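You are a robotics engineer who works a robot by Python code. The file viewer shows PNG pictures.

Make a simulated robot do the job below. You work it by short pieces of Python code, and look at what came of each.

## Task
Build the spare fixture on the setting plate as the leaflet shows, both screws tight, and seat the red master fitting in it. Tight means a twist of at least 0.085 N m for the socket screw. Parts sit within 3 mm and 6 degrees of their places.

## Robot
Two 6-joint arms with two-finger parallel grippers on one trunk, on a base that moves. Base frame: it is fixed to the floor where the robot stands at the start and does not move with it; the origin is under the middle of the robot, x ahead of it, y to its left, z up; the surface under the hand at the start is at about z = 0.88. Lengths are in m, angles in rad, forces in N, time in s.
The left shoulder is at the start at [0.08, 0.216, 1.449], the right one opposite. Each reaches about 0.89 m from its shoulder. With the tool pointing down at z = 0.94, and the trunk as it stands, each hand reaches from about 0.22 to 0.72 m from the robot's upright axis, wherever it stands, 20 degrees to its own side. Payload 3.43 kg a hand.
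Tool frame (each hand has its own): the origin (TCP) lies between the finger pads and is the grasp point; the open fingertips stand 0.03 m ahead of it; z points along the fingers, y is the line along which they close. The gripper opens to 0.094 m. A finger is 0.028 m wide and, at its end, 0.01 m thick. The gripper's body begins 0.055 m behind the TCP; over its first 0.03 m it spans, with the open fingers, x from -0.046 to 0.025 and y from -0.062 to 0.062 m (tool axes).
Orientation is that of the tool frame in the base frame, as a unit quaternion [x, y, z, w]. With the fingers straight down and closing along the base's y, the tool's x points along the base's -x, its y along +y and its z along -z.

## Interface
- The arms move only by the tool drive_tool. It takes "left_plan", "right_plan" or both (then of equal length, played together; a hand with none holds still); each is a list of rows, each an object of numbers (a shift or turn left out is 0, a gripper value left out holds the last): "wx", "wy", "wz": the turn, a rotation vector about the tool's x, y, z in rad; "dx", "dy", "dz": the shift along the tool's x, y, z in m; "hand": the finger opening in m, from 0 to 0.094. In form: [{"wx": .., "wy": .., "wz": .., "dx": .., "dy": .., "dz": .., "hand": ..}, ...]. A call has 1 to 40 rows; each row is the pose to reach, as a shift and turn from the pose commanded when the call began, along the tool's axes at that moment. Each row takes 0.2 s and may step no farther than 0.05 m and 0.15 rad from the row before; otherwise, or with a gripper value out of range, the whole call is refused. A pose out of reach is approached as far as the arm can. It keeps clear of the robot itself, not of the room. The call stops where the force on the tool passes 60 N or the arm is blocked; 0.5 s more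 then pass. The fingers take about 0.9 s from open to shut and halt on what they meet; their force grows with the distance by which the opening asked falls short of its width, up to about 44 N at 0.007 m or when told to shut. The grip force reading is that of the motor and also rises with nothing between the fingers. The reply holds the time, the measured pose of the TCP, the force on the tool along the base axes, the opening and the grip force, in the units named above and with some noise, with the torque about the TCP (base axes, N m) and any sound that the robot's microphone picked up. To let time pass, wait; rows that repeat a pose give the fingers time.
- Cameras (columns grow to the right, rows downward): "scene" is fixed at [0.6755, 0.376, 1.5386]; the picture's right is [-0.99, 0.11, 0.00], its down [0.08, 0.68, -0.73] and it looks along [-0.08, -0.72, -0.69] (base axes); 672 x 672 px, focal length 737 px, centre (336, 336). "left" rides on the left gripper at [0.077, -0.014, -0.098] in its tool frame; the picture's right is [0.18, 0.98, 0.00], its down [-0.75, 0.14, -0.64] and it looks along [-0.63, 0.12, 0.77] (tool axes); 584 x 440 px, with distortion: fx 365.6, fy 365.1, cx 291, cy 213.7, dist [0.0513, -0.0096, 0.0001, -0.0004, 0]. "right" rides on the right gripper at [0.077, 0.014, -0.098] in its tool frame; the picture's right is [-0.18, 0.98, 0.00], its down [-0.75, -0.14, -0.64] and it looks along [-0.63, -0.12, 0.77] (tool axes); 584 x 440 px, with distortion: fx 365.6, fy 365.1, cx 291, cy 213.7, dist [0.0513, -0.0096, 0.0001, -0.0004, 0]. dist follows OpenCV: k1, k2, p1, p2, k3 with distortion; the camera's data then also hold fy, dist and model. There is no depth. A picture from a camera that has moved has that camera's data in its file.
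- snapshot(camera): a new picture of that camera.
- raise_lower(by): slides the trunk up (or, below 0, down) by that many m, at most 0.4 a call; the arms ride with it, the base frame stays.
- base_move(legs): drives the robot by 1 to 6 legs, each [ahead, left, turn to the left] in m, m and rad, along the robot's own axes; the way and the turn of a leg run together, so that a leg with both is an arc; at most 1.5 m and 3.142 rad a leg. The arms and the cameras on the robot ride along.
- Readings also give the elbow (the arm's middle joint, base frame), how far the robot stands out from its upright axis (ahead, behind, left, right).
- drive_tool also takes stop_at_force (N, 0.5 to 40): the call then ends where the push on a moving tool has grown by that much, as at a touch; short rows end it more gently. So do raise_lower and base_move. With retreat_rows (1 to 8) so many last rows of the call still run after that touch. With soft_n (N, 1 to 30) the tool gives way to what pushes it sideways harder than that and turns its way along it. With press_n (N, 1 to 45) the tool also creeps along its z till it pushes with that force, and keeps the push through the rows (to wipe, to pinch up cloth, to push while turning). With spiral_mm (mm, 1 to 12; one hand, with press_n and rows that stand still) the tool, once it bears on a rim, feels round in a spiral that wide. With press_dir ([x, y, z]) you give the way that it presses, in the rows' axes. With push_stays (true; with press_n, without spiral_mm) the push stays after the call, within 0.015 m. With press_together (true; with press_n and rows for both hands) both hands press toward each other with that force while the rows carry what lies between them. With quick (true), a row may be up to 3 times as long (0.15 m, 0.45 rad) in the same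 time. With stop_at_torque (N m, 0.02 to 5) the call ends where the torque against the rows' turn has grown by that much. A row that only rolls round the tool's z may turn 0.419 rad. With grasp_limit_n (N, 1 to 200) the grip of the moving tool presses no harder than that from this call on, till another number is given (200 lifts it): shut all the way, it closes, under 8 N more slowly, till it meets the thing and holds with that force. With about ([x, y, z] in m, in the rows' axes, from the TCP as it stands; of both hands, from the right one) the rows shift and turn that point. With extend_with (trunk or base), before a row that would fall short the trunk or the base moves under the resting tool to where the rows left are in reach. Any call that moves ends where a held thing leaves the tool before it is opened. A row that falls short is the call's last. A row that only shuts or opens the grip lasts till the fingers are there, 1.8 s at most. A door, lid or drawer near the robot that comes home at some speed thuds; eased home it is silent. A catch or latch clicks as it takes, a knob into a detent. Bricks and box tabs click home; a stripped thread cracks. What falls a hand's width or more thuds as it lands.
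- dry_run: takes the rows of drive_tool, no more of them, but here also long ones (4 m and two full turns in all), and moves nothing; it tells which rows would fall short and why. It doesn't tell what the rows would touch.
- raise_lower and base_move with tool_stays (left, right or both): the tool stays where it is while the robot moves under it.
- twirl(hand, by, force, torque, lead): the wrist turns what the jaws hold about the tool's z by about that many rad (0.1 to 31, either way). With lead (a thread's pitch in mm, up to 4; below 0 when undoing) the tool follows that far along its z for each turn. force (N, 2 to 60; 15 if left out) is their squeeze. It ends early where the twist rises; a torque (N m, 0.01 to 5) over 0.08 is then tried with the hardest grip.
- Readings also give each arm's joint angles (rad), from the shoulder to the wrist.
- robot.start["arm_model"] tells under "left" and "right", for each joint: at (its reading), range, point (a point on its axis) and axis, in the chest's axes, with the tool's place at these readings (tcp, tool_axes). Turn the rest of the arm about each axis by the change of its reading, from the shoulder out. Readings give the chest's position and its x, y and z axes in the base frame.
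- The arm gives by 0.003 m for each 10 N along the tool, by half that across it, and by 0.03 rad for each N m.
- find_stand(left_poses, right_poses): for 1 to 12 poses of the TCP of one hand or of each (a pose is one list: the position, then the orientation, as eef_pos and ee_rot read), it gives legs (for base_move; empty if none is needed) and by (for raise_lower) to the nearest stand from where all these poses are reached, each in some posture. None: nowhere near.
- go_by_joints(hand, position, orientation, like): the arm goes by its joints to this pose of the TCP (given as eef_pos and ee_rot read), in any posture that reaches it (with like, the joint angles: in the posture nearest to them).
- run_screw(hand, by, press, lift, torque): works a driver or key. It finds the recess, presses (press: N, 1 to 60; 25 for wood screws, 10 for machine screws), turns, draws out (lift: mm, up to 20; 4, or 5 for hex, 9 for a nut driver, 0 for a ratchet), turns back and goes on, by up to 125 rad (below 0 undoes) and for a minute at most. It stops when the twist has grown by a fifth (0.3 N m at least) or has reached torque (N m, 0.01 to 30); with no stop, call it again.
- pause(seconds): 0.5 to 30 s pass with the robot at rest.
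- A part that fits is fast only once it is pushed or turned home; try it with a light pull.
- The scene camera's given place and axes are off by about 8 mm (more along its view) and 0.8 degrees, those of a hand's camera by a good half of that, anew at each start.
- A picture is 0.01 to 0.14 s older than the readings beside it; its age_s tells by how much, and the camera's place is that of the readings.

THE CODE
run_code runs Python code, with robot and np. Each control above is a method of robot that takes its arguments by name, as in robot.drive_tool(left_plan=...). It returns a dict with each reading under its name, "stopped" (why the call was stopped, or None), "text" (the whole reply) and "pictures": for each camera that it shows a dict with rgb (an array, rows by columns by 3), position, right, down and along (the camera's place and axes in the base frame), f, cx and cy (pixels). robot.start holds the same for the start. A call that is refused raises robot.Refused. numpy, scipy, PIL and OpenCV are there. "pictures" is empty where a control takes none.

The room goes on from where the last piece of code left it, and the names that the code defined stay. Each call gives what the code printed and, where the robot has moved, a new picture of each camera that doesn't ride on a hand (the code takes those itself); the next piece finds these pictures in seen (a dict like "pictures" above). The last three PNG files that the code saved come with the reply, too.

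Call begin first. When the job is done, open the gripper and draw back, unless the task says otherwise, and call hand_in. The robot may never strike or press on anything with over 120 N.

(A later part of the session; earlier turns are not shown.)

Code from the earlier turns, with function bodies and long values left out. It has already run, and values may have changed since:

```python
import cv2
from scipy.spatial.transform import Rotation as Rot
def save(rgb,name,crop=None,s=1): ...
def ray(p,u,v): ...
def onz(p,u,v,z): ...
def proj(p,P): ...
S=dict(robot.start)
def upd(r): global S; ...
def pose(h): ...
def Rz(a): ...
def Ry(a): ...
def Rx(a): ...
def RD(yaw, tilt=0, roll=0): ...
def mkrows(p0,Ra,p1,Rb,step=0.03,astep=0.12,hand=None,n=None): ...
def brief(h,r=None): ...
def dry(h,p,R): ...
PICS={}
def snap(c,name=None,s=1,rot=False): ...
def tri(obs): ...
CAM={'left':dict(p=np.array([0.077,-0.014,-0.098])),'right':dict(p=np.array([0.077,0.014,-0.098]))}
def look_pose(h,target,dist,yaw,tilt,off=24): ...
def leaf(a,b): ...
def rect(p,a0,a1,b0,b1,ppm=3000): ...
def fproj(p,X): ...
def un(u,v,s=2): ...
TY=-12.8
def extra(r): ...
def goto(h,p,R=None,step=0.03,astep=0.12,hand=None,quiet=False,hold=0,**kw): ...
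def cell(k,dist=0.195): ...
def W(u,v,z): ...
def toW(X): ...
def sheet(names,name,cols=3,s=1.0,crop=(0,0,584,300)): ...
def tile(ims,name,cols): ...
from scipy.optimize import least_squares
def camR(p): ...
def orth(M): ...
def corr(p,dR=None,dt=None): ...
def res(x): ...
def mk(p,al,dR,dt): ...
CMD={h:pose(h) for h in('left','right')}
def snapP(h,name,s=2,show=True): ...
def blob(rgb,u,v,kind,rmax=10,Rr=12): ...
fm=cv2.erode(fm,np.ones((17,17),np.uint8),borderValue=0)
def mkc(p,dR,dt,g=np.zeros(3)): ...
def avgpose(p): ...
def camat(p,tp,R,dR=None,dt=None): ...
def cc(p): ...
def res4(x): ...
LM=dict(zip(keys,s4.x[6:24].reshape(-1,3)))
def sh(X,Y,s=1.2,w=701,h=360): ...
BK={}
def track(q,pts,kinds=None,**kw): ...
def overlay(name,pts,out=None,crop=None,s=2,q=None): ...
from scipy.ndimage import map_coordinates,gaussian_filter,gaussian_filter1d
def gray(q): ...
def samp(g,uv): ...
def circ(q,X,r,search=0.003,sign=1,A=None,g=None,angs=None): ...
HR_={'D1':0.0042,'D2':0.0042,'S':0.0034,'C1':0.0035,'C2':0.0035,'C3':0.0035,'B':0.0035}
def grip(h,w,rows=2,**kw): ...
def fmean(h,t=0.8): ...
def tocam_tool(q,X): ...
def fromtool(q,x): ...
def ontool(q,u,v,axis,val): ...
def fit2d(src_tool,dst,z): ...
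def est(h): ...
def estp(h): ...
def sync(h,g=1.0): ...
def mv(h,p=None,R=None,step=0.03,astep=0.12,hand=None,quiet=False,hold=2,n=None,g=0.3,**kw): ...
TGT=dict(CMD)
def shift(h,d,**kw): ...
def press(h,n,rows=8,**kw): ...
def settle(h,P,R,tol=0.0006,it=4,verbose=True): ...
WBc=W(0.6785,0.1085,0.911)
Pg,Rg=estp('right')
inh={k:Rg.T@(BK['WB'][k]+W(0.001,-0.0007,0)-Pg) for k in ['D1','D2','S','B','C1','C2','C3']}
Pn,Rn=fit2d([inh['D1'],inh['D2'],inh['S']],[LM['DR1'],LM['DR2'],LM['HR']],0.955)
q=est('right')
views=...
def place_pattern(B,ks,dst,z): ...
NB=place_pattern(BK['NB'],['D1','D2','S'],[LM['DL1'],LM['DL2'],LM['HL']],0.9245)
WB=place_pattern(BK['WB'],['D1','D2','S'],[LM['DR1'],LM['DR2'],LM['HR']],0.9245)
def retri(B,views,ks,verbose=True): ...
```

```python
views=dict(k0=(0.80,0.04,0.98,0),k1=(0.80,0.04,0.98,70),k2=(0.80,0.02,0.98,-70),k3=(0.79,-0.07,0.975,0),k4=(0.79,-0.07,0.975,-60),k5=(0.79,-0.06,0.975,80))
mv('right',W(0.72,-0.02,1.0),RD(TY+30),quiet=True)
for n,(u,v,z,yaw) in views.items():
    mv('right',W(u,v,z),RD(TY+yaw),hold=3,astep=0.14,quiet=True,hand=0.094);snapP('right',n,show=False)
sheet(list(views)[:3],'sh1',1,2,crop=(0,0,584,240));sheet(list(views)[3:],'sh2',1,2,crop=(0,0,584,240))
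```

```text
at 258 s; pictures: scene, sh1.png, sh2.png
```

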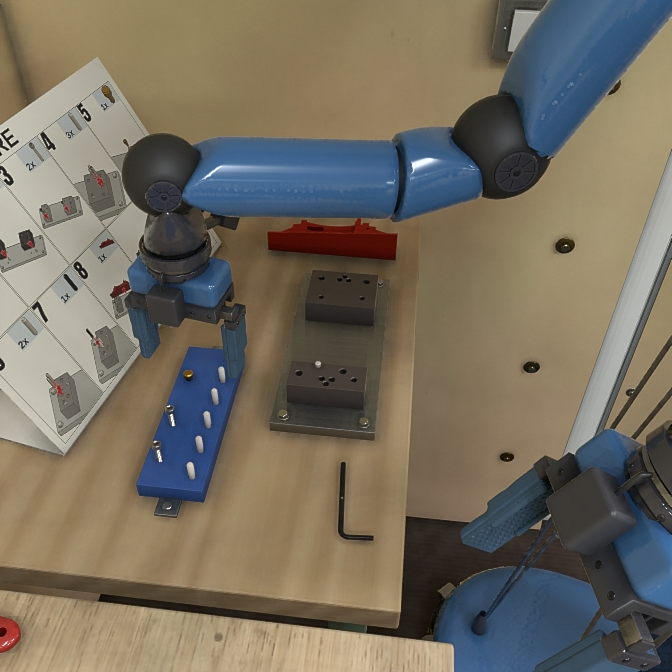

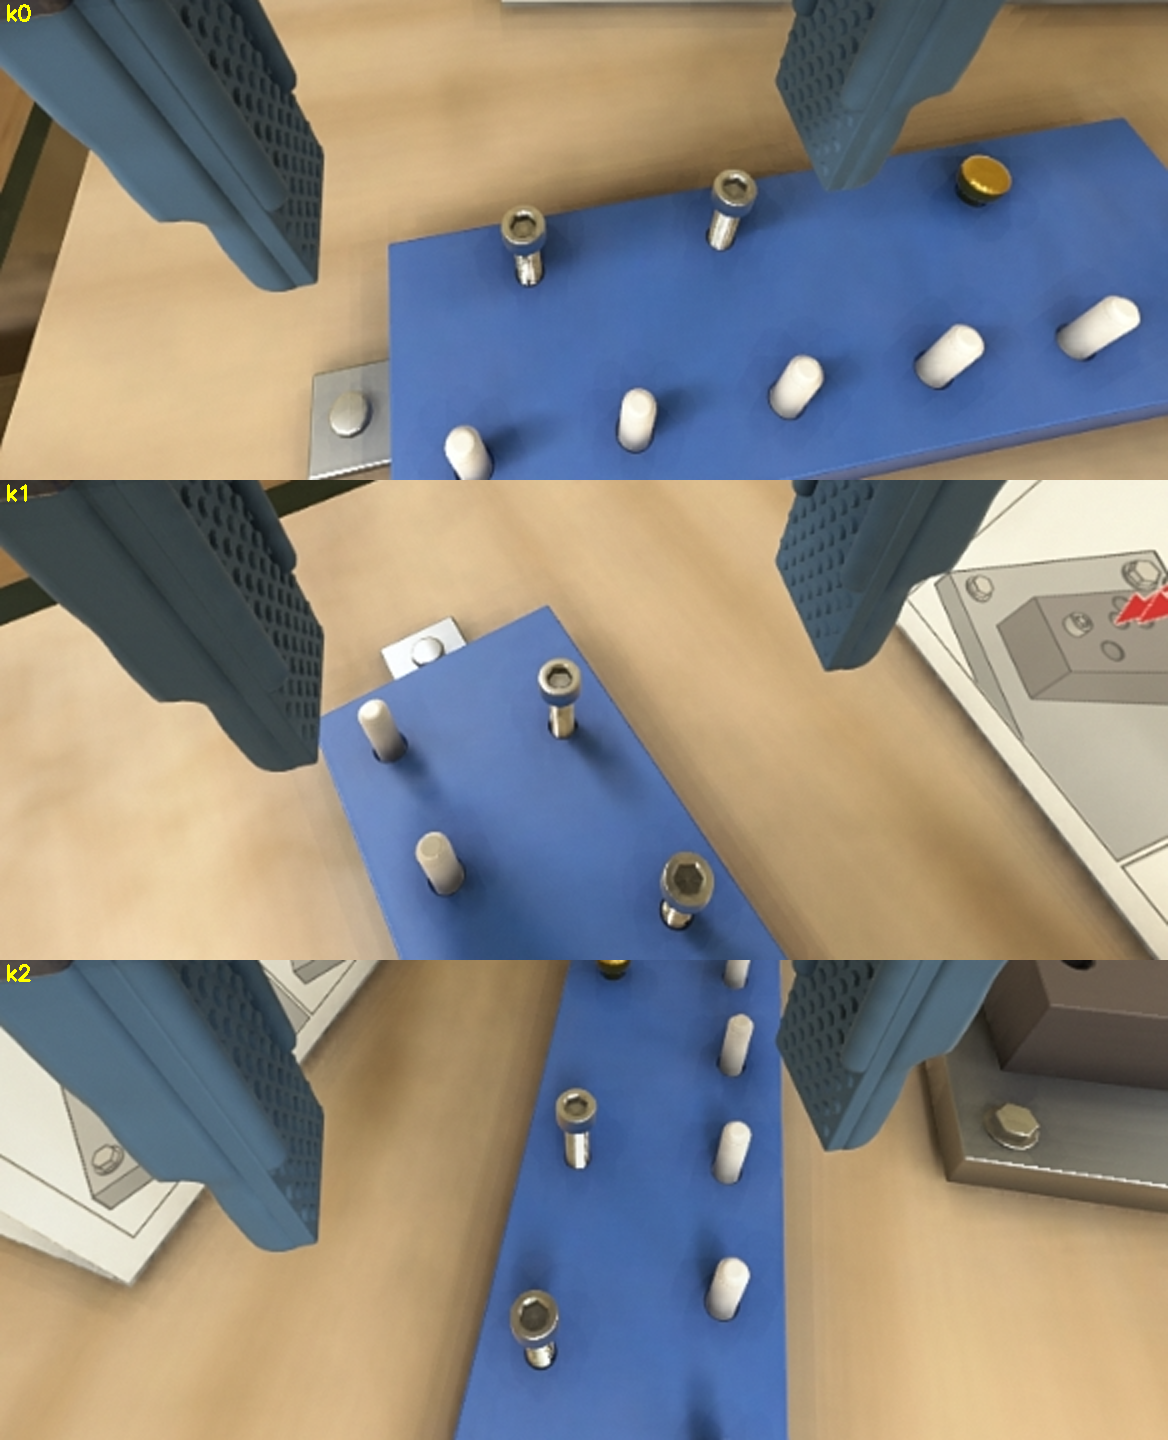

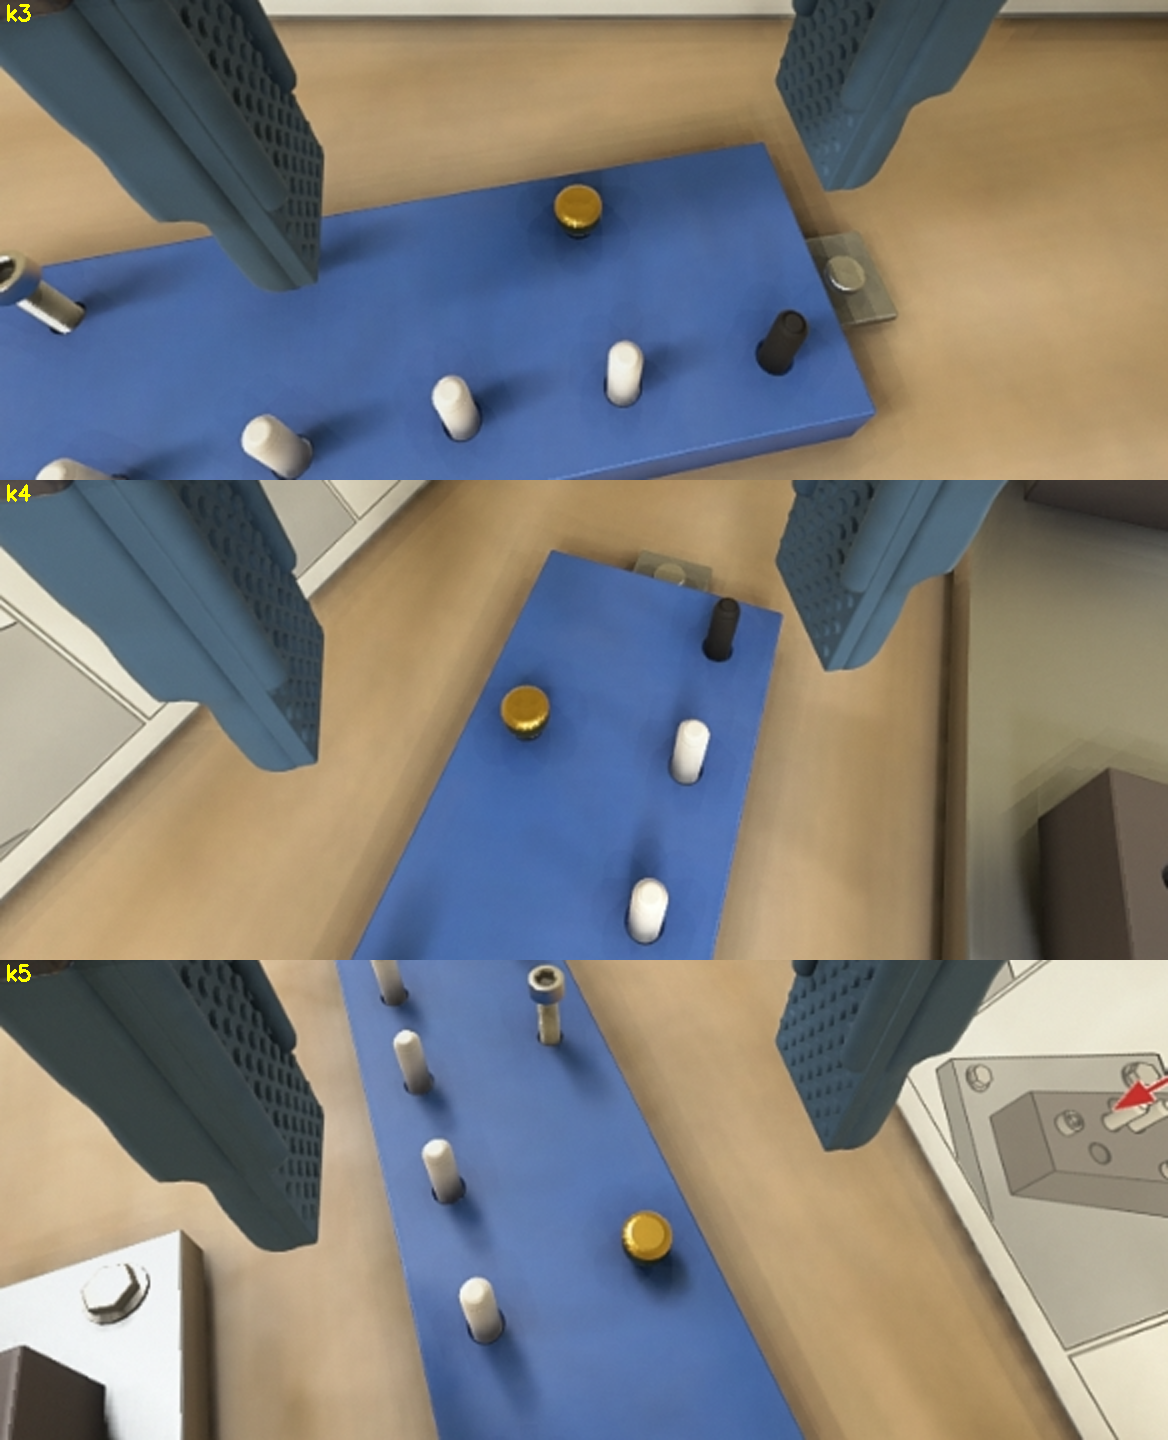

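```python
def sh2(X,Y): return 583-(X+0.5)/2+0.5,239-((Y%480)+0.5)/2+0.5
pk=dict(S1=dict(k0=(523,224),k1=(559,676),k2=(534,1311)),S2=dict(k0=(735,186),k1=(687,877),k2=(576,1104),k5=(546,977)),
S1b=dict(k0=(529,273),k1=(563,727),k2=(540,1354)),S2b=dict(k0=(722,238),k1=(678,914),k2=(578,1158),k5=(550,1037)),
P1=dict(k0=(463,438),k1=(373,709)),P2=dict(k0=(638,400),k1=(433,844),k2=(736,1269)),P3=dict(k0=(807,367),k2=(738,1130),k3=(258,429),k5=(405,1039)),
P4=dict(k0=(967,336),k2=(741,1021),k3=(449,387),k4=(650,891),k5=(436,1149)),P5=dict(k0=(1124,308),k3=(625,351),k4=(694,729),k5=(476,1290)),
PK=dict(k3=(794,320),k4=(729,606)),BT=dict(k0=(986,174),k3=(578,204),k4=(525,706),k5=(647,1234)),r1=dict(k3=(765,143),k4=(553,550)),r2=dict(k0=(389,243),k1=(548,605)),
P5b=dict(k3=(623,389),k4=(686,768),k5=(485,1325)),PKb=dict(k3=(775,356),k4=(718,648)))
RK={}
for k,d in pk.items():
    X,e=tri([(cc(n),*sh2(*xy)) for n,xy in d.items()]);RK[k]=X;print(k,toW(X),np.round(e*1000,1))
q=cc('k0')
def width(q,X,a,b): 
    o,d1=ray(q,*a);o,d2=ray(q,*b);return np.linalg.norm(d1-d2)*np.linalg.norm(X-o)
print('head',width(q,RK['S1'],sh2(501,228),sh2(546,228)),'shank',width(q,RK['S1b'],sh2(515,270),sh2(542,270)),'pin',width(q,RK['P2'],sh2(621,410),sh2(656,410)),'btn',width(cc('k3'),RK['BT'],sh2(554,207),sh2(602,207)))
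save(PICS['k0']['rgb'][60:150,190:350][::-1,::-1].copy(),'z',None,7)
```

```text
S1 [0.8025 0.0479 0.9276] [0.5 0.6 1. ]
S2 [ 0.8029 -0.0018  0.9263] [0.2 1.1 0.8 0.5]
S1b [0.8028 0.0482 0.9   ] [0.3 0.6 0.7]
S2b [ 0.8028 -0.0021  0.8997] [0.2 0.6 0.4 0.3]
P1 [0.763  0.0652 0.9225] [0.3 0.3]
P2 [0.7631 0.0308 0.9229] [0.4 0.4 0.3]
P3 [ 0.7635 -0.0047  0.9207] [0.3 0.3 0.5 0.5]
P4 [ 0.7635 -0.0396  0.9208] [0.4 0.4 0.5 0.2 0.4]
P5 [ 0.7635 -0.0742  0.9208] [0.3 0.6 0.4 0.1]
PK [ 0.7635 -0.1096  0.9196] [0.6 0.6]
BT [ 0.8032 -0.0718  0.9096] [0.1 0.5 0.3 0.2]
r1 [ 0.8183 -0.1278  0.8973] [0.5 0.5]
r2 [0.8171 0.0826 0.9007] [0.2 0.2]
P5b [ 0.7629 -0.0742  0.899 ] [0.3 0.2 0.2]
PKb [ 0.7632 -0.1097  0.8988] [0.3 0.3]
head 0.009998299067515214 shank 0.006792764685427 pin 0.006793922729482859 btn 0.01176251094376362
at 258 s; pictures: z.png
```

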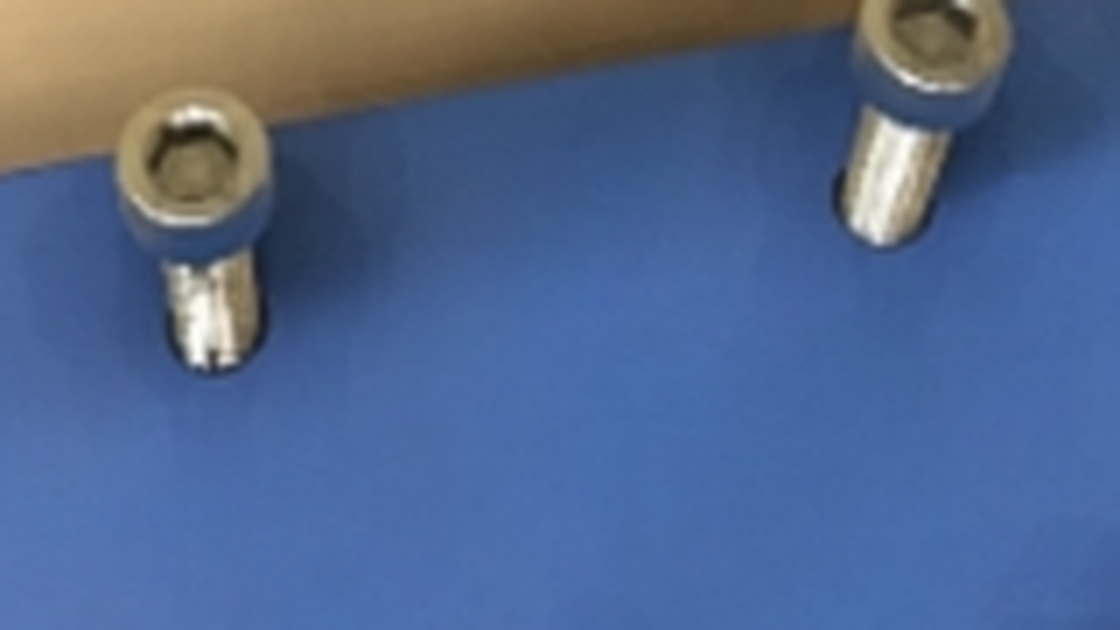

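```python
def zoomtool(name,out=None,marks=(),s=6,box=(232,60,352,200)):
    q=cc(name);a=q['rgb'];big=cv2.resize(a,None,fx=s,fy=s,interpolation=cv2.INTER_CUBIC)
    for X in marks:
        u,v=(fproj(q,X)[0]+0.5)*s-0.5
        cv2.drawMarker(big,(int(round(u)),int(round(v))),(0,255,0),cv2.MARKER_CROSS,9,1)
    big=big[box[1]*s:box[3]*s,box[0]*s:box[2]*s][::-1,::-1].copy()
    ZB[out or name]=(box,s,name)
    save(big,out or name);return big
ZB={}
def zp(out,X,Y):
    box,s,name=ZB[out];return box[2]-(X+0.5)/s-0.5,box[3]-(Y+0.5)/s-0.5
Ps=RK['S2'].copy();Ps[2]=0.927
mv('right',W(0.80,-0.02,0.985),RD(TY),hand=0.03,quiet=True)
Ph=Ps+[0,0,0.036]
mv('right',Ph,RD(TY));settle('right',Ph,RD(TY))
snapP('right','g3',show=False);q=cc('g3');zoomtool('g3',marks=[Ps,RK['S2b'],fromtool(q,[0,0,0.036])]);
```

```text
right t=262.0 p [ 0.7818 -0.1782  0.9613] ypr [-12.86   0.01   0.11] F [-0.1, -0.2, 0.3] T [-0.02, 0.01, 0.0] w 0.0296 gf 0.1 stop: None
  err mm [ 0.51 -1.21  1.06] deg [-0.16  0.06  0.06]
  err mm [ 0.46  0.01 -0.28] deg [-0.13  0.08  0.06]
at 263 s; pictures: scene, g3.png
```

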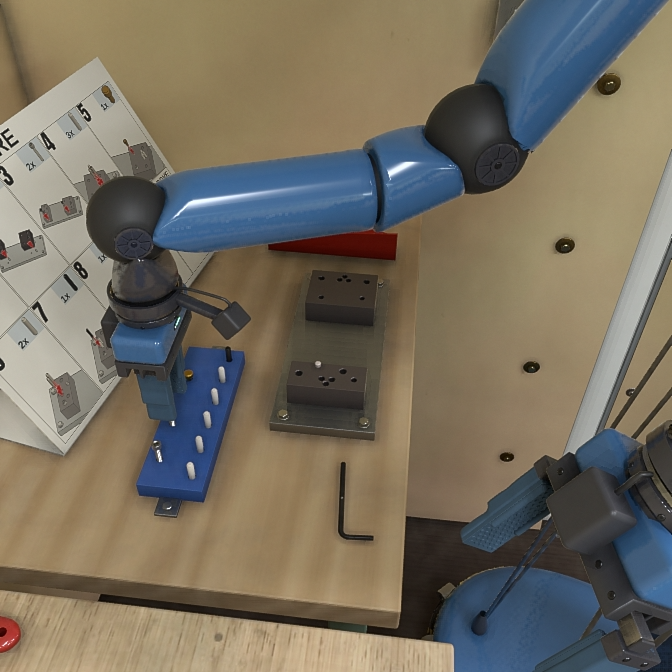

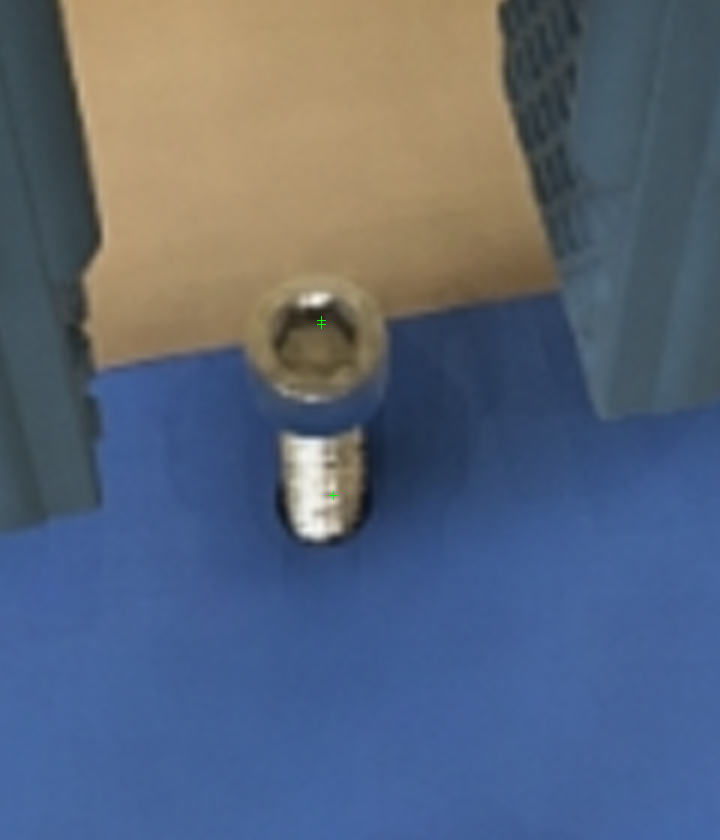

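```python
X=onz(q,*zp('g3',316,337),0.9265);print(toW(X),tocam_tool(q,X))
Pg=np.array([X[0],X[1],0.9495])
mv('right',Pg,step=0.003,stop_at_force=5);settle('right',Pg,RD(TY),it=2)
grip('right',0.0,grasp_limit_n=25)
snapP('right','g4',show=False);zoomtool('g4')
Pg,Rg=estp('right');print(toW(Pg))
r=shift('right',[0,0,0.03],step=0.003,g=0)
snapP('right','g5',show=False);zoomtool('g5',box=(232,20,352,200));
```

```text
[ 0.8019 -0.0013  0.9265] [0.0005 0.0004 0.0368]
right t=264.3 p [ 0.782  -0.18    0.9507] ypr [-12.86   0.01   0.11] F [-0.1, 0.3, -0.5] T [-0.04, -0.03, -0.03] w 0.0296 gf 0.1 stop: None
  err mm [-0.45  1.24 -0.85] deg [-0.12  0.01  0.05]
  err mm [0.34 1.32 0.88] deg [-0.11  0.06  0.02]
  err mm [ 0.28 -0.04 -1.17] deg [ 0.45  0.05 -0.45]
right t=267.5 p [ 0.7825 -0.1785  0.9508] ypr [-12.4   -0.05  -0.46] F [0.1, 0.1, 0.4] T [-0.01, 0.02, -0.01] w 0.009 gf 26.0 stop: None
[ 0.802  -0.0011  0.9509]
right t=270.0 p [ 0.7811 -0.1787  0.9797] ypr [-12.4   -0.16  -0.44] F [-0.3, 0.2, 0.6] T [0.0, 0.01, 0.0] w 0.009 gf 26.2 stop: None
at 270 s; pictures: scene, g4.png, g5.png
```

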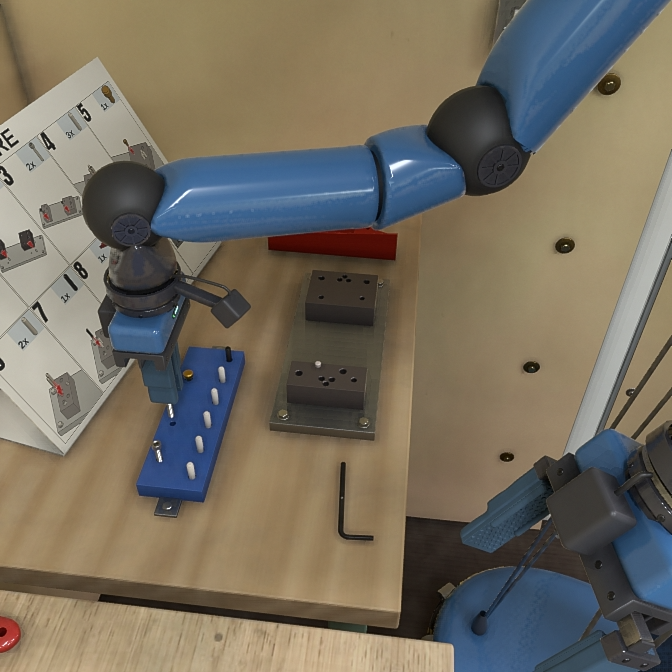

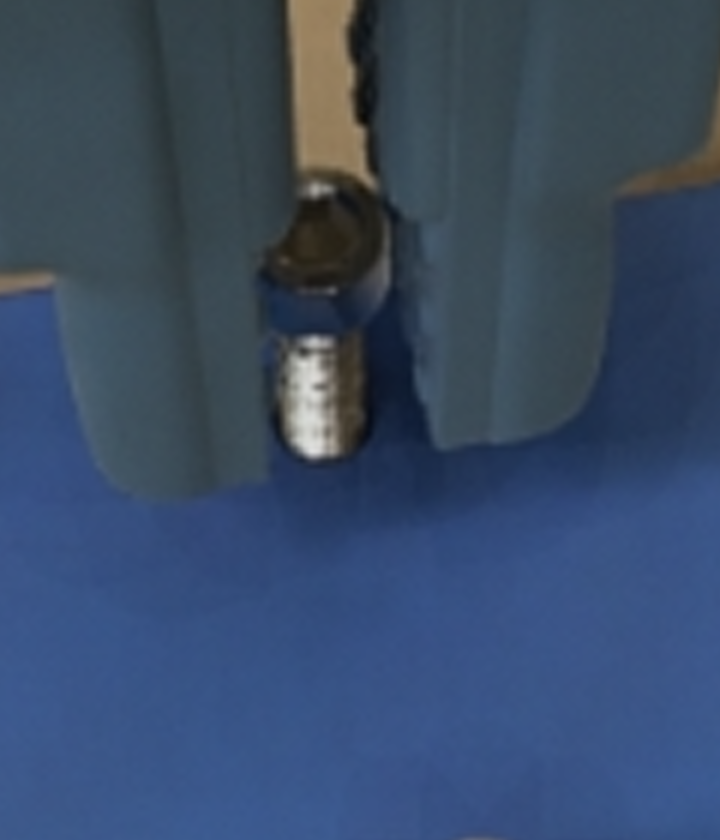

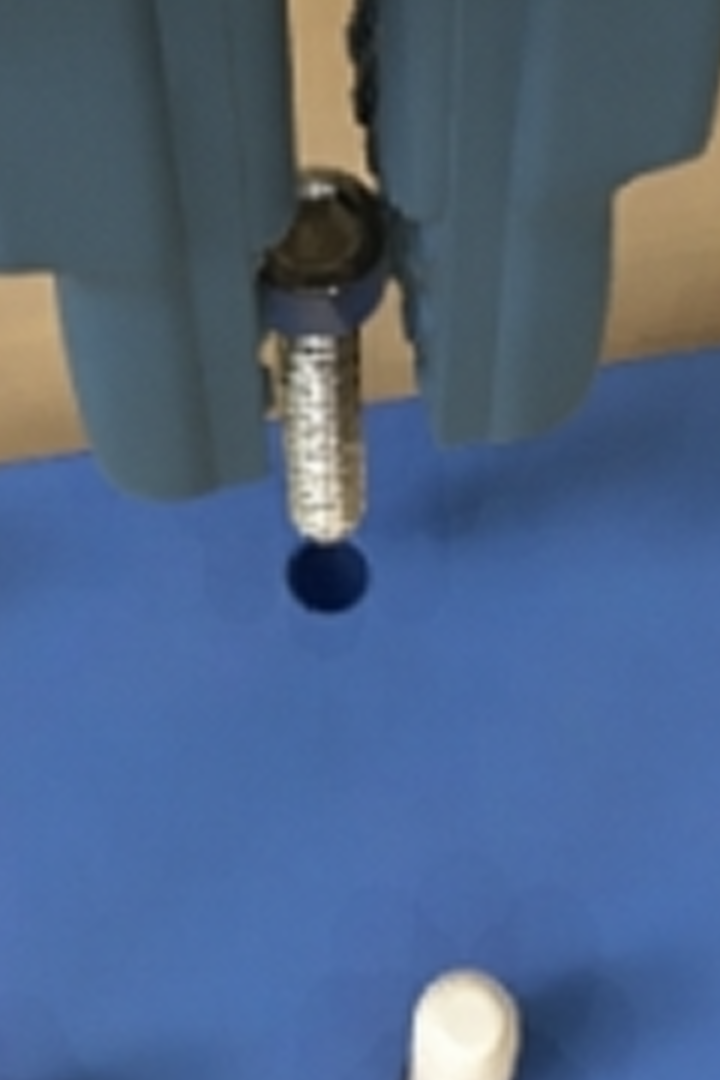

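```python
q=cc('g5')
print('head',ontool(q,*zp('g5',322,230),2,0.0244),'tipedge',ontool(q,*zp('g5',326,545),0,0.0027))
shift('right',[0,0,0.03],quiet=True)
T=WB['S']+W(0.02,-0.008,0)
mv('right',[T[0],T[1],1.01],RD(TY),quiet=True)
mv('right',[T[0],T[1],0.998],RD(TY))
snapP('right','g6',s=2)
```

```text
head [-0.0003 -0.0003  0.0244] tipedge [0.0027 0.0006 0.0655]
right t=274.4 p [ 0.5666 -0.3581  0.9968] ypr [-12.86   0.24   0.09] F [-0.4, 0.2, 0.3] T [0.02, -0.01, -0.01] w 0.009 gf 26.2 stop: None
at 274 s; pictures: scene, g6.png
```

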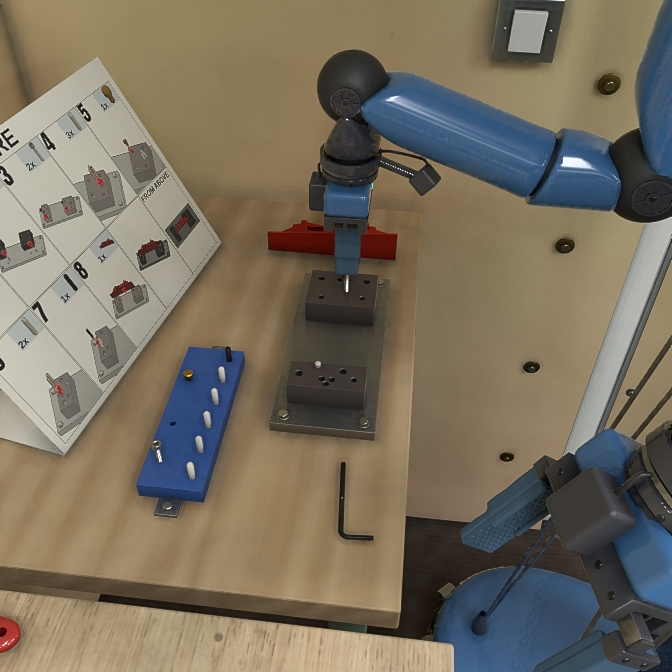

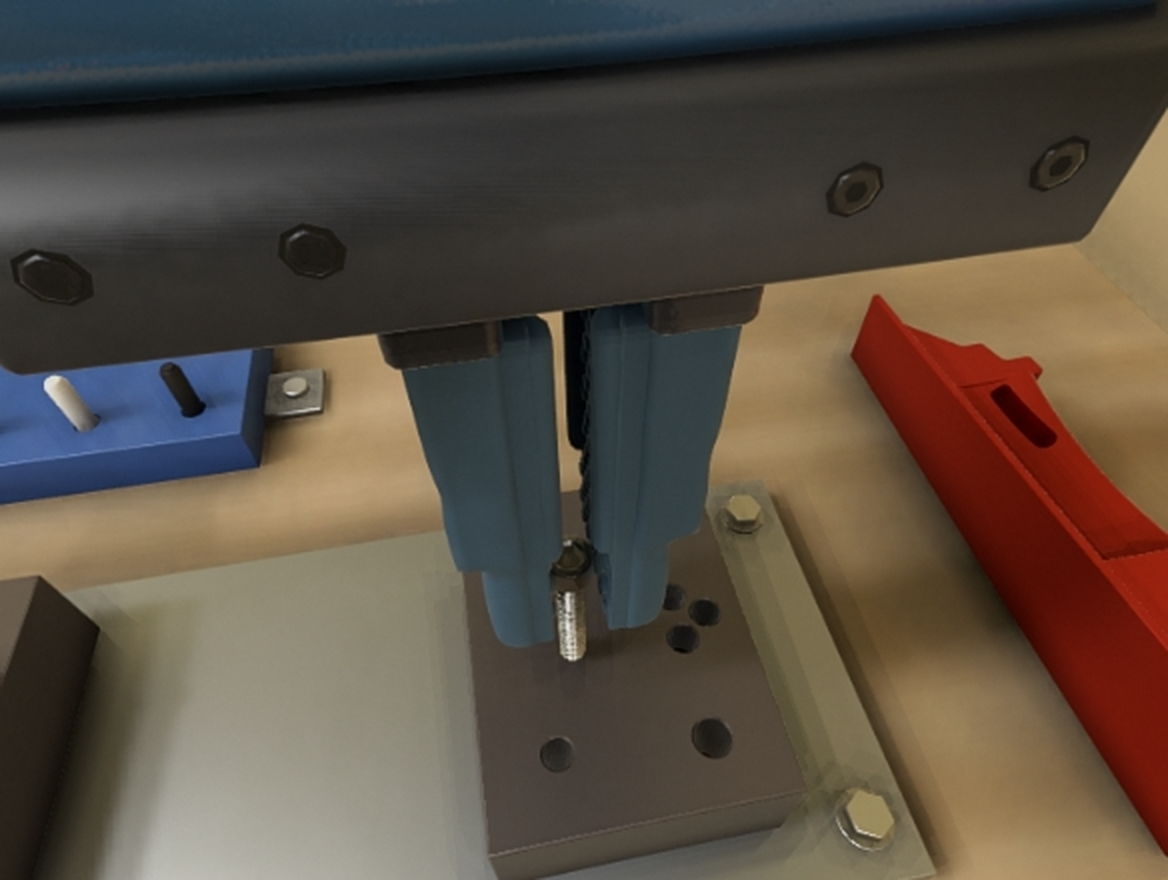

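```python
def selfmask(q,w,extra_boxes=()):
    m=np.ones((440,584),np.uint8)
    def box(x0,x1,y0,y1,z0,z1):
        pts=np.array([fromtool(q,[x,y,z]) for x in(x0,x1) for y in(y0,y1) for z in(z0,z1)])
        cv2.fillConvexPoly(m,cv2.convexHull(np.round(fproj(q,pts)).astype(np.int32)),0)
    for s in(1,-1):
        box(-0.014,0.014,s*(w/2-0.001),s*(w/2+0.0105),0.0,0.03);box(-0.014,0.014,s*(w/2-0.001),s*(w/2+0.017),-0.05,0.013)
    for b in extra_boxes: box(*b)
    if q['h']=='right': cv2.fillConvexPoly(m,np.array([(583,250),(0,324),(0,439),(583,439)]),0)
    else: cv2.fillConvexPoly(m,np.array([(583,305),(0,228),(0,439),(583,439)]),0)
    return m
def visible(q,m,X,r):
    th=np.linspace(0,6.28,12);uv=fproj(q,X+r*np.stack([np.cos(th),np.sin(th),0*th],1))
    if (uv[:,0]<2).any() or (uv[:,0]>581).any() or (uv[:,1]<2).any() or (uv[:,1]>437).any(): return False
    return m[uv[:,1].round().astype(int),uv[:,0].round().astype(int)].all()
HOLES={}
def setholes():
    HOLES.clear()
    for b,B in(('N',NB),('W',WB)):
        for k in HR_:
            if k in B: HOLES[b+k]=(B[k],{'D':0.00435,'S':0.00365,'C':0.00375,'B':0.00375}[k[0]])
setholes()
def vloc(h,use,boxes=(),name='x',verbose=True):
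    p=snapP(h,name,show=False);q=cc(p);m=selfmask(q,S[h+'_grip_width'],boxes)
    g=np.log(gaussian_filter(gray(q),0.6)+12)
    t={}
    for k in use:
        X,r=HOLES[k]
        if not visible(q,m,X,r+0.0012): continue
        Y,rr,e=circ(q,X,r,search=0.0021,g=g)
        if abs(rr-r)<0.0005 and e<0.3: t[k]=fproj(q,Y)[0]
    if not t:
        if verbose: print('   no holes')
        return q
    def f(x):
        qq=camat(p,q['P']+x[:3],Rot.from_rotvec(x[3:]).as_matrix()@q['R'])
        return np.concatenate([((fproj(qq,[HOLES[k][0] for k in t])-np.array(list(t.values())))/0.3).ravel(),x[:2]/0.0007,x[2:3]/0.0005,x[3:]/0.0012])
    s=least_squares(f,np.zeros(6),x_scale=1e-3,loss='soft_l1');x=s.x
    if verbose: print('   vloc',list(t),np.round(toW(x[:3])*1000,2),'rms',round(s.fun.std(),2))
    return camat(p,q['P']+x[:3],Rot.from_rotvec(x[3:]).as_matrix()@q['R'])
def servo(h,tip,target,R,use,boxes=(),tol=0.0004,it=6,ztol=0.0015):
    target=np.array(target)
    for i in range(it+1):
        q=vloc(h,use,boxes)
        d=target-fromtool(q,tip);dw=Rot.from_matrix(R@q['R'].T).as_rotvec()
        print('  tip err mm',np.round(toW(d)*1000,2),'deg',np.round(np.degrees(dw),2))
        if (np.linalg.norm(d[:2])<tol and abs(d[2])<ztol and np.linalg.norm(dw)<0.012) or i==it: break
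        if abs(d[2])<0.0007: d[2]=0
        p0,Ra=CMD[h];Rn=Ra
        if np.linalg.norm(dw)>0.007: Rn=Rot.from_rotvec(dw*0.7).as_matrix()@Ra
        gn=1.0 if np.linalg.norm(d)>0.002 else 0.7
        mv(h,p0+gn*d+(Ra-Rn)@np.array(tip),Rn,quiet=True,g=0)
    TGT[h]=CMD[h]
    return q,d
tip=np.array([0.0,0.0004,0.0655]);sbox=[(-0.005,0.005,-0.005,0.005,0.02,0.066)]
WH=['WD1','WD2','WS','WB','WC1','WC2','WC3'];NH=['ND1','ND2','NS','NC1','NC2','NC3']
tg=WB['S']+[0,0,0.003]
mv('right',tg-RD(TY)@tip,RD(TY),quiet=True)
q,d=servo('right',tip,tg,RD(TY),WH,sbox)
zoomtool('x','z',marks=[WB['S']],box=(192,40,352,200));
```

```text
vloc ['WD2'] [ 1.59 -0.39  0.23] rms 0.83
  tip err mm [-0.16 -0.91  1.35] deg [ 0.18 -0.2  -0.31]
   vloc ['WD2'] [ 0.23  0.37 -0.  ] rms 0.19
  tip err mm [-0.24 -0.04 -0.52] deg [ 0.23 -0.19 -0.25]
at 276 s; pictures: scene, z.png
```

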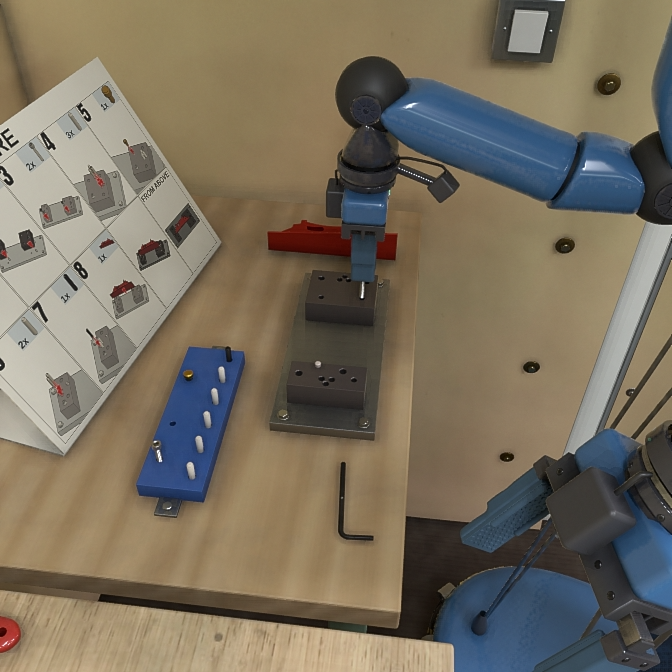

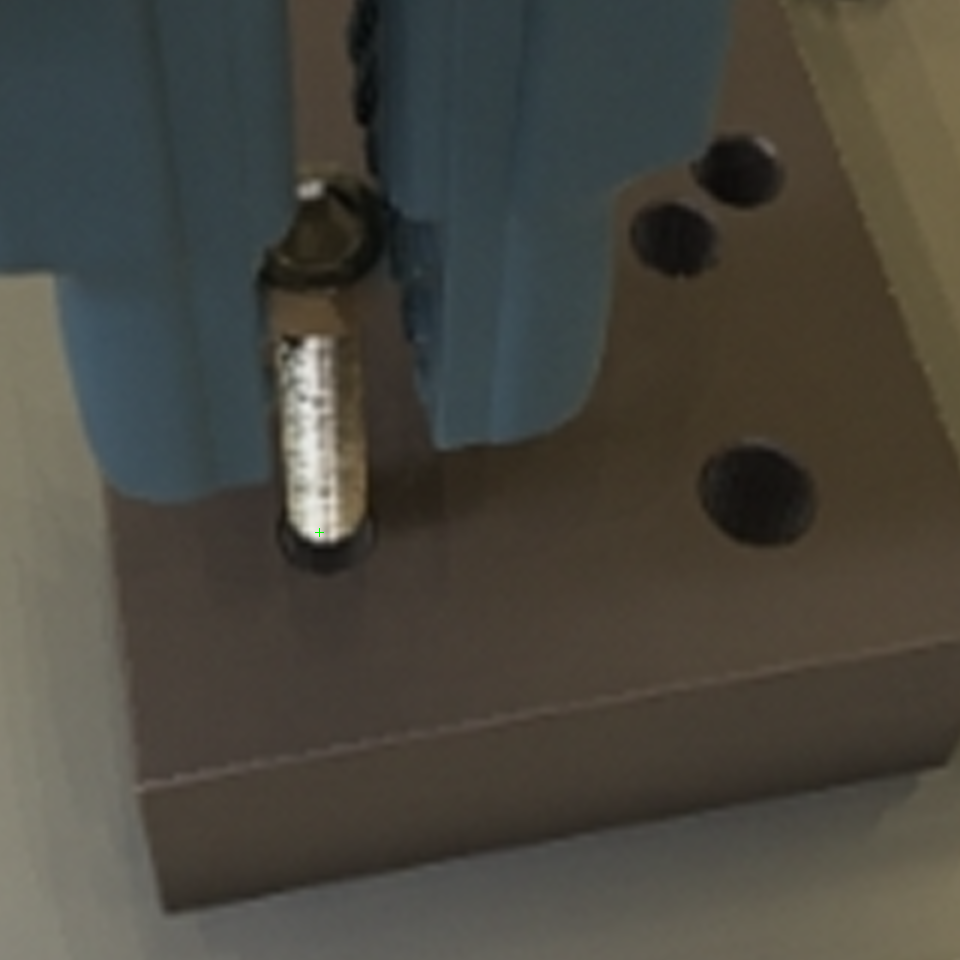

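```python
r=shift('right',[0,0,-0.036],step=0.001,stop_at_force=5,hold=0)
print(fmean('right'),S['right_wrist_torque']);q=vloc('right',WH,sbox);print(toW(q['P']),toW(fromtool(q,tip)))
zoomtool('x','z',marks=[WB['S']],box=(192,40,352,200));
```

```text
right t=284.4 p [ 0.5494 -0.3475  0.9599] ypr [-12.97   0.03   0.23] F [-0.6, 3.1, -0.7] T [0.1, -0.02, 0.03] w 0.0086 gf 25.2 stop: stopped in row 37 (right hand): the force on the tool changed by as much as was asked; the commanded pose now lies on the row's line, as far along as the tool got
   >> stopped in row 37 (right hand): the force on the tool changed by as much as was asked; the commanded pose now lies on the row's line, as far along as the tool got
[0.82 6.52 0.  ] [0.18, -0.02, -0.03]
   vloc ['WD2'] [-0.13  0.12 -0.06] rms 0.1
[ 0.612  -0.2176  0.9596] [ 0.612  -0.2167  0.8941]
at 285 s; pictures: scene, z.png
```

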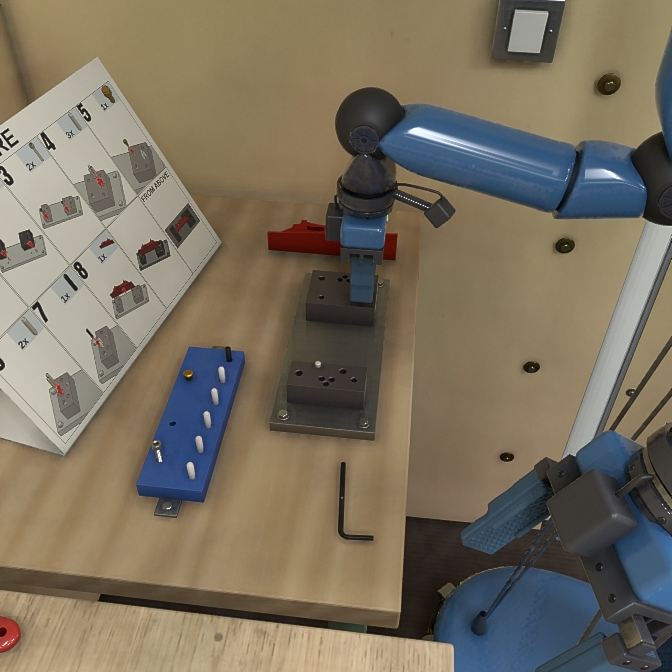

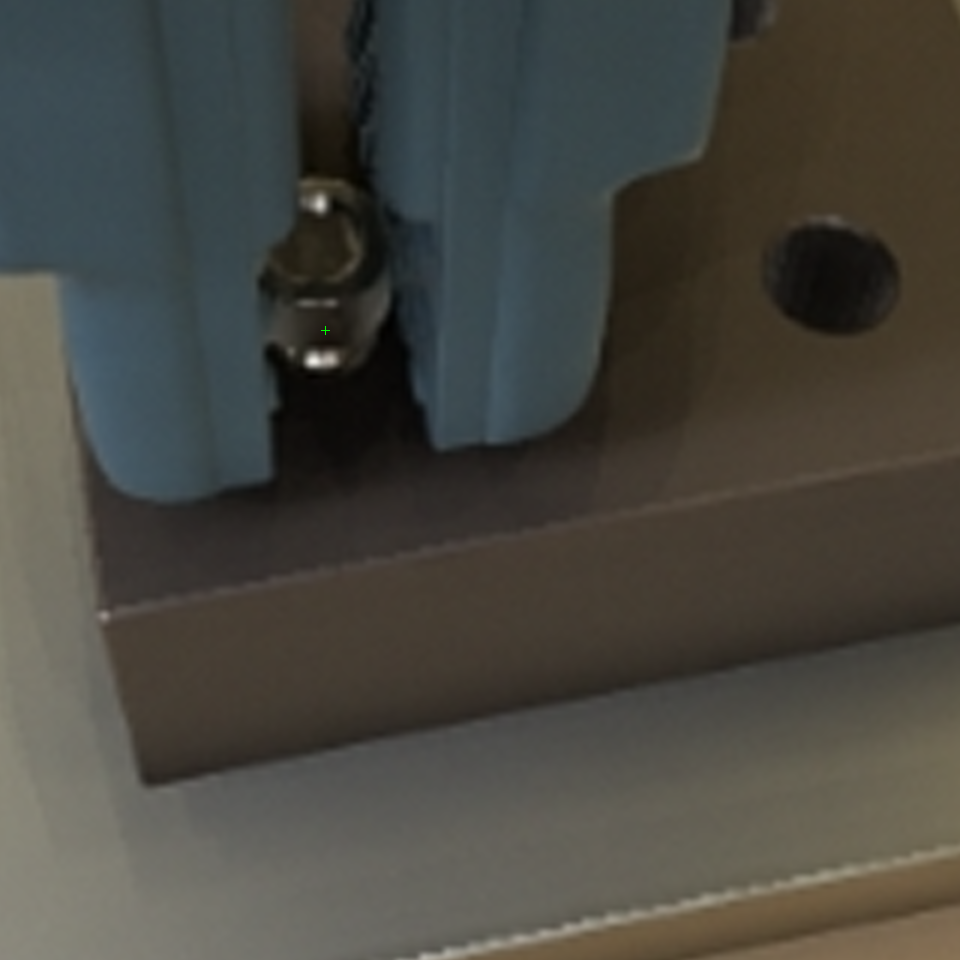

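```python
grip('right',0.018)
z0=0.9245+0.011+0.0245
q,d=servo('right',np.zeros(3),[WB['S'][0],WB['S'][1],0.9605],RD(TY),WH,[(-0.005,0.005,-0.005,0.005,0.02,0.04)],ztol=0.0008)
zoomtool('x','z0',marks=[WB['S']+[0,0,0.011]],box=(192,40,352,200))
r=upd(robot.twirl(hand='right',by=12.5,force=15,lead=1.0,torque=0.06));brief('right');extra(r);sync('right');TGT['right']=CMD['right'];print(S['right_joint angles'])
q=vloc('right',WH,sbox);print(toW(q['P']))
zoomtool('x','z',marks=[WB['S']+[0,0,0.011]],box=(192,40,352,200));
```

```text
right t=287.0 p [ 0.5496 -0.3474  0.9596] ypr [-12.97   0.08   0.68] F [-0.9, 0.1, 0.5] T [-0.02, 0.01, 0.01] w 0.0177 gf 0.2 stop: None
   no holes
  tip err mm [-1.36 -0.04  1.16] deg [-0.68  0.04  0.17]
   no holes
  tip err mm [ 1.42  0.77 -0.87] deg [ 0.25 -0.08  0.19]
   no holes
  tip err mm [ 0.53  1.17 -0.09] deg [ 0.25 -0.06  0.27]
   no holes
  tip err mm [-0.79 -0.25 -1.01] deg [ 0.28 -0.06  0.2 ]
   no holes
  tip err mm [-0.72  0.43  0.33] deg [ 0.3  -0.02  0.25]
   no holes
  tip err mm [ 0.31 -0.69  0.15] deg [ 0.29 -0.03  0.24]
   no holes
  tip err mm [0.86 0.65 0.06] deg [ 0.24 -0.06  0.21]
right t=337.0 p [ 0.5471 -0.3467  0.958 ] ypr [-9.4  -0.15 -0.45] F [-0.8, 0.4, 0.7] T [-0.03, 0.01, -0.01] w 0.0155 gf 0.1 stop: None
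   >> fingers rolled: 12.497
   >> strokes: 6
[0.302, -0.162, 0.0, 1.916, -0.007, -1.749, -0.134]
   no holes
[ 0.6102 -0.2175  0.9584]
at 337 s; pictures: scene, z0.png, z.png
```

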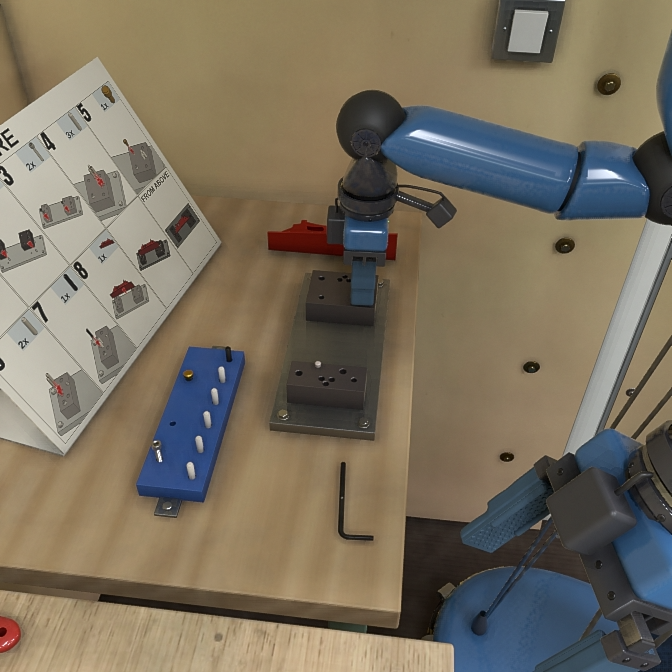

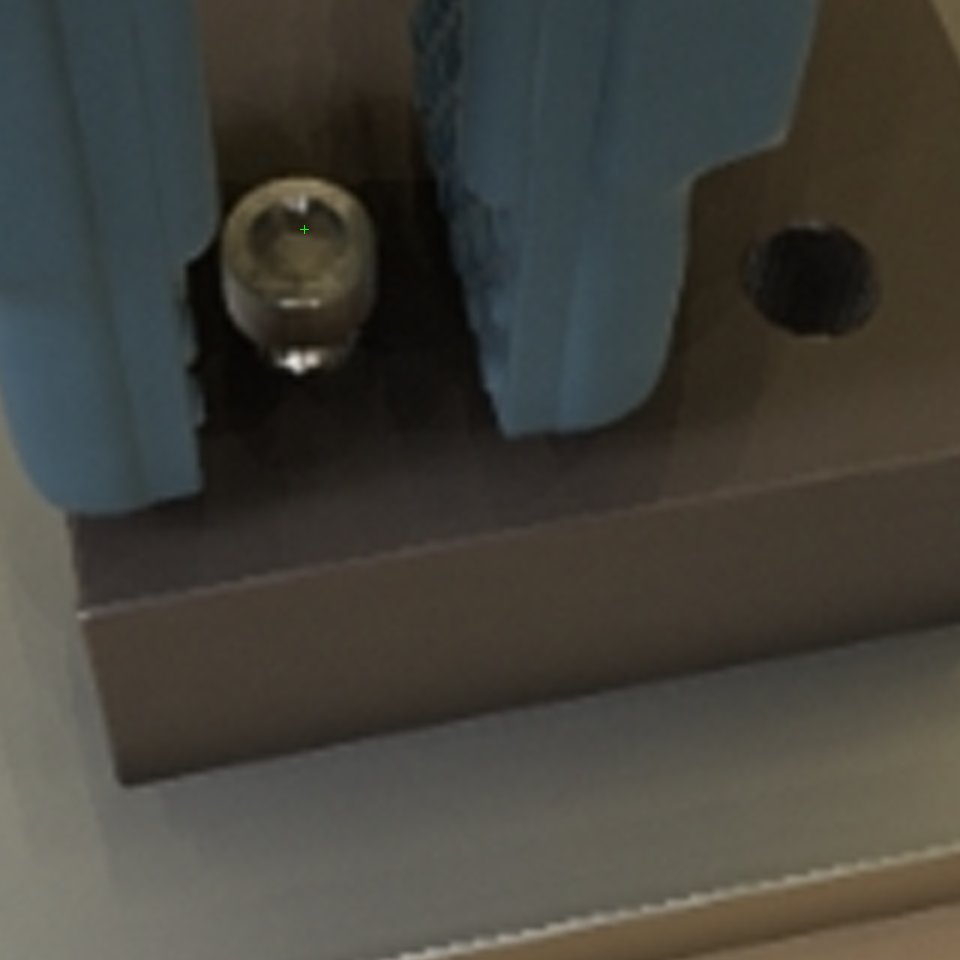

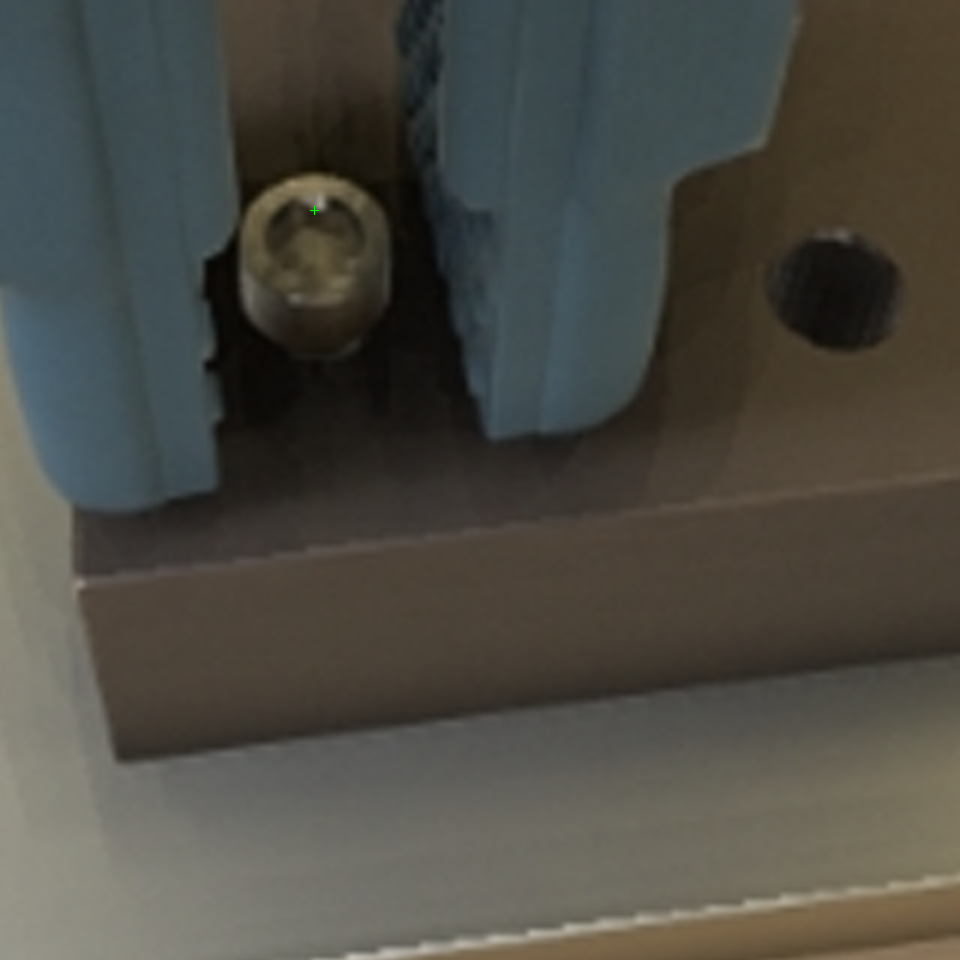

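```python
def twirl(h,**kw):
    r=upd(robot.twirl(hand=h,**kw));brief(h);extra(r);sync(h);TGT[h]=CMD[h];print(S[h+'_joint angles']);return r
mv('right',[WB['S'][0],WB['S'][1],0.9578],RD(TY))
r=twirl('right',by=20,force=15,lead=1.0,torque=0.15)
q=vloc('right',WH,sbox);print(toW(q['P']))
zoomtool('x','z',marks=[WB['S']+[0,0,0.006]],box=(192,40,352,200));
```

```text
right t=337.7 p [ 0.5479 -0.3463  0.9577] ypr [-12.97  -0.23   0.03] F [0.0, 0.4, -0.3] T [0.0, 0.02, 0.02] w 0.0155 gf 0.1 stop: None
right t=420.7 p [ 0.5472 -0.3459  0.9542] ypr [-0.57 -0.23 -0.23] F [0.7, -0.4, 1.3] T [0.01, 0.01, -0.01] w 0.0155 gf 0.1 stop: the twist at the wrist rose to the torque asked for
   >> fingers rolled: 18.553
   >> strokes: 10
   >> stopped: the twist at the wrist rose to the torque asked for
[0.305, -0.164, 0.0, 1.908, -0.003, -1.737, -0.291]
   vloc ['WD2', 'WB'] [ 0.3  -1.51  0.09] rms 0.88
[ 0.6114 -0.2181  0.9543]
at 421 s; pictures: scene, z.png
```

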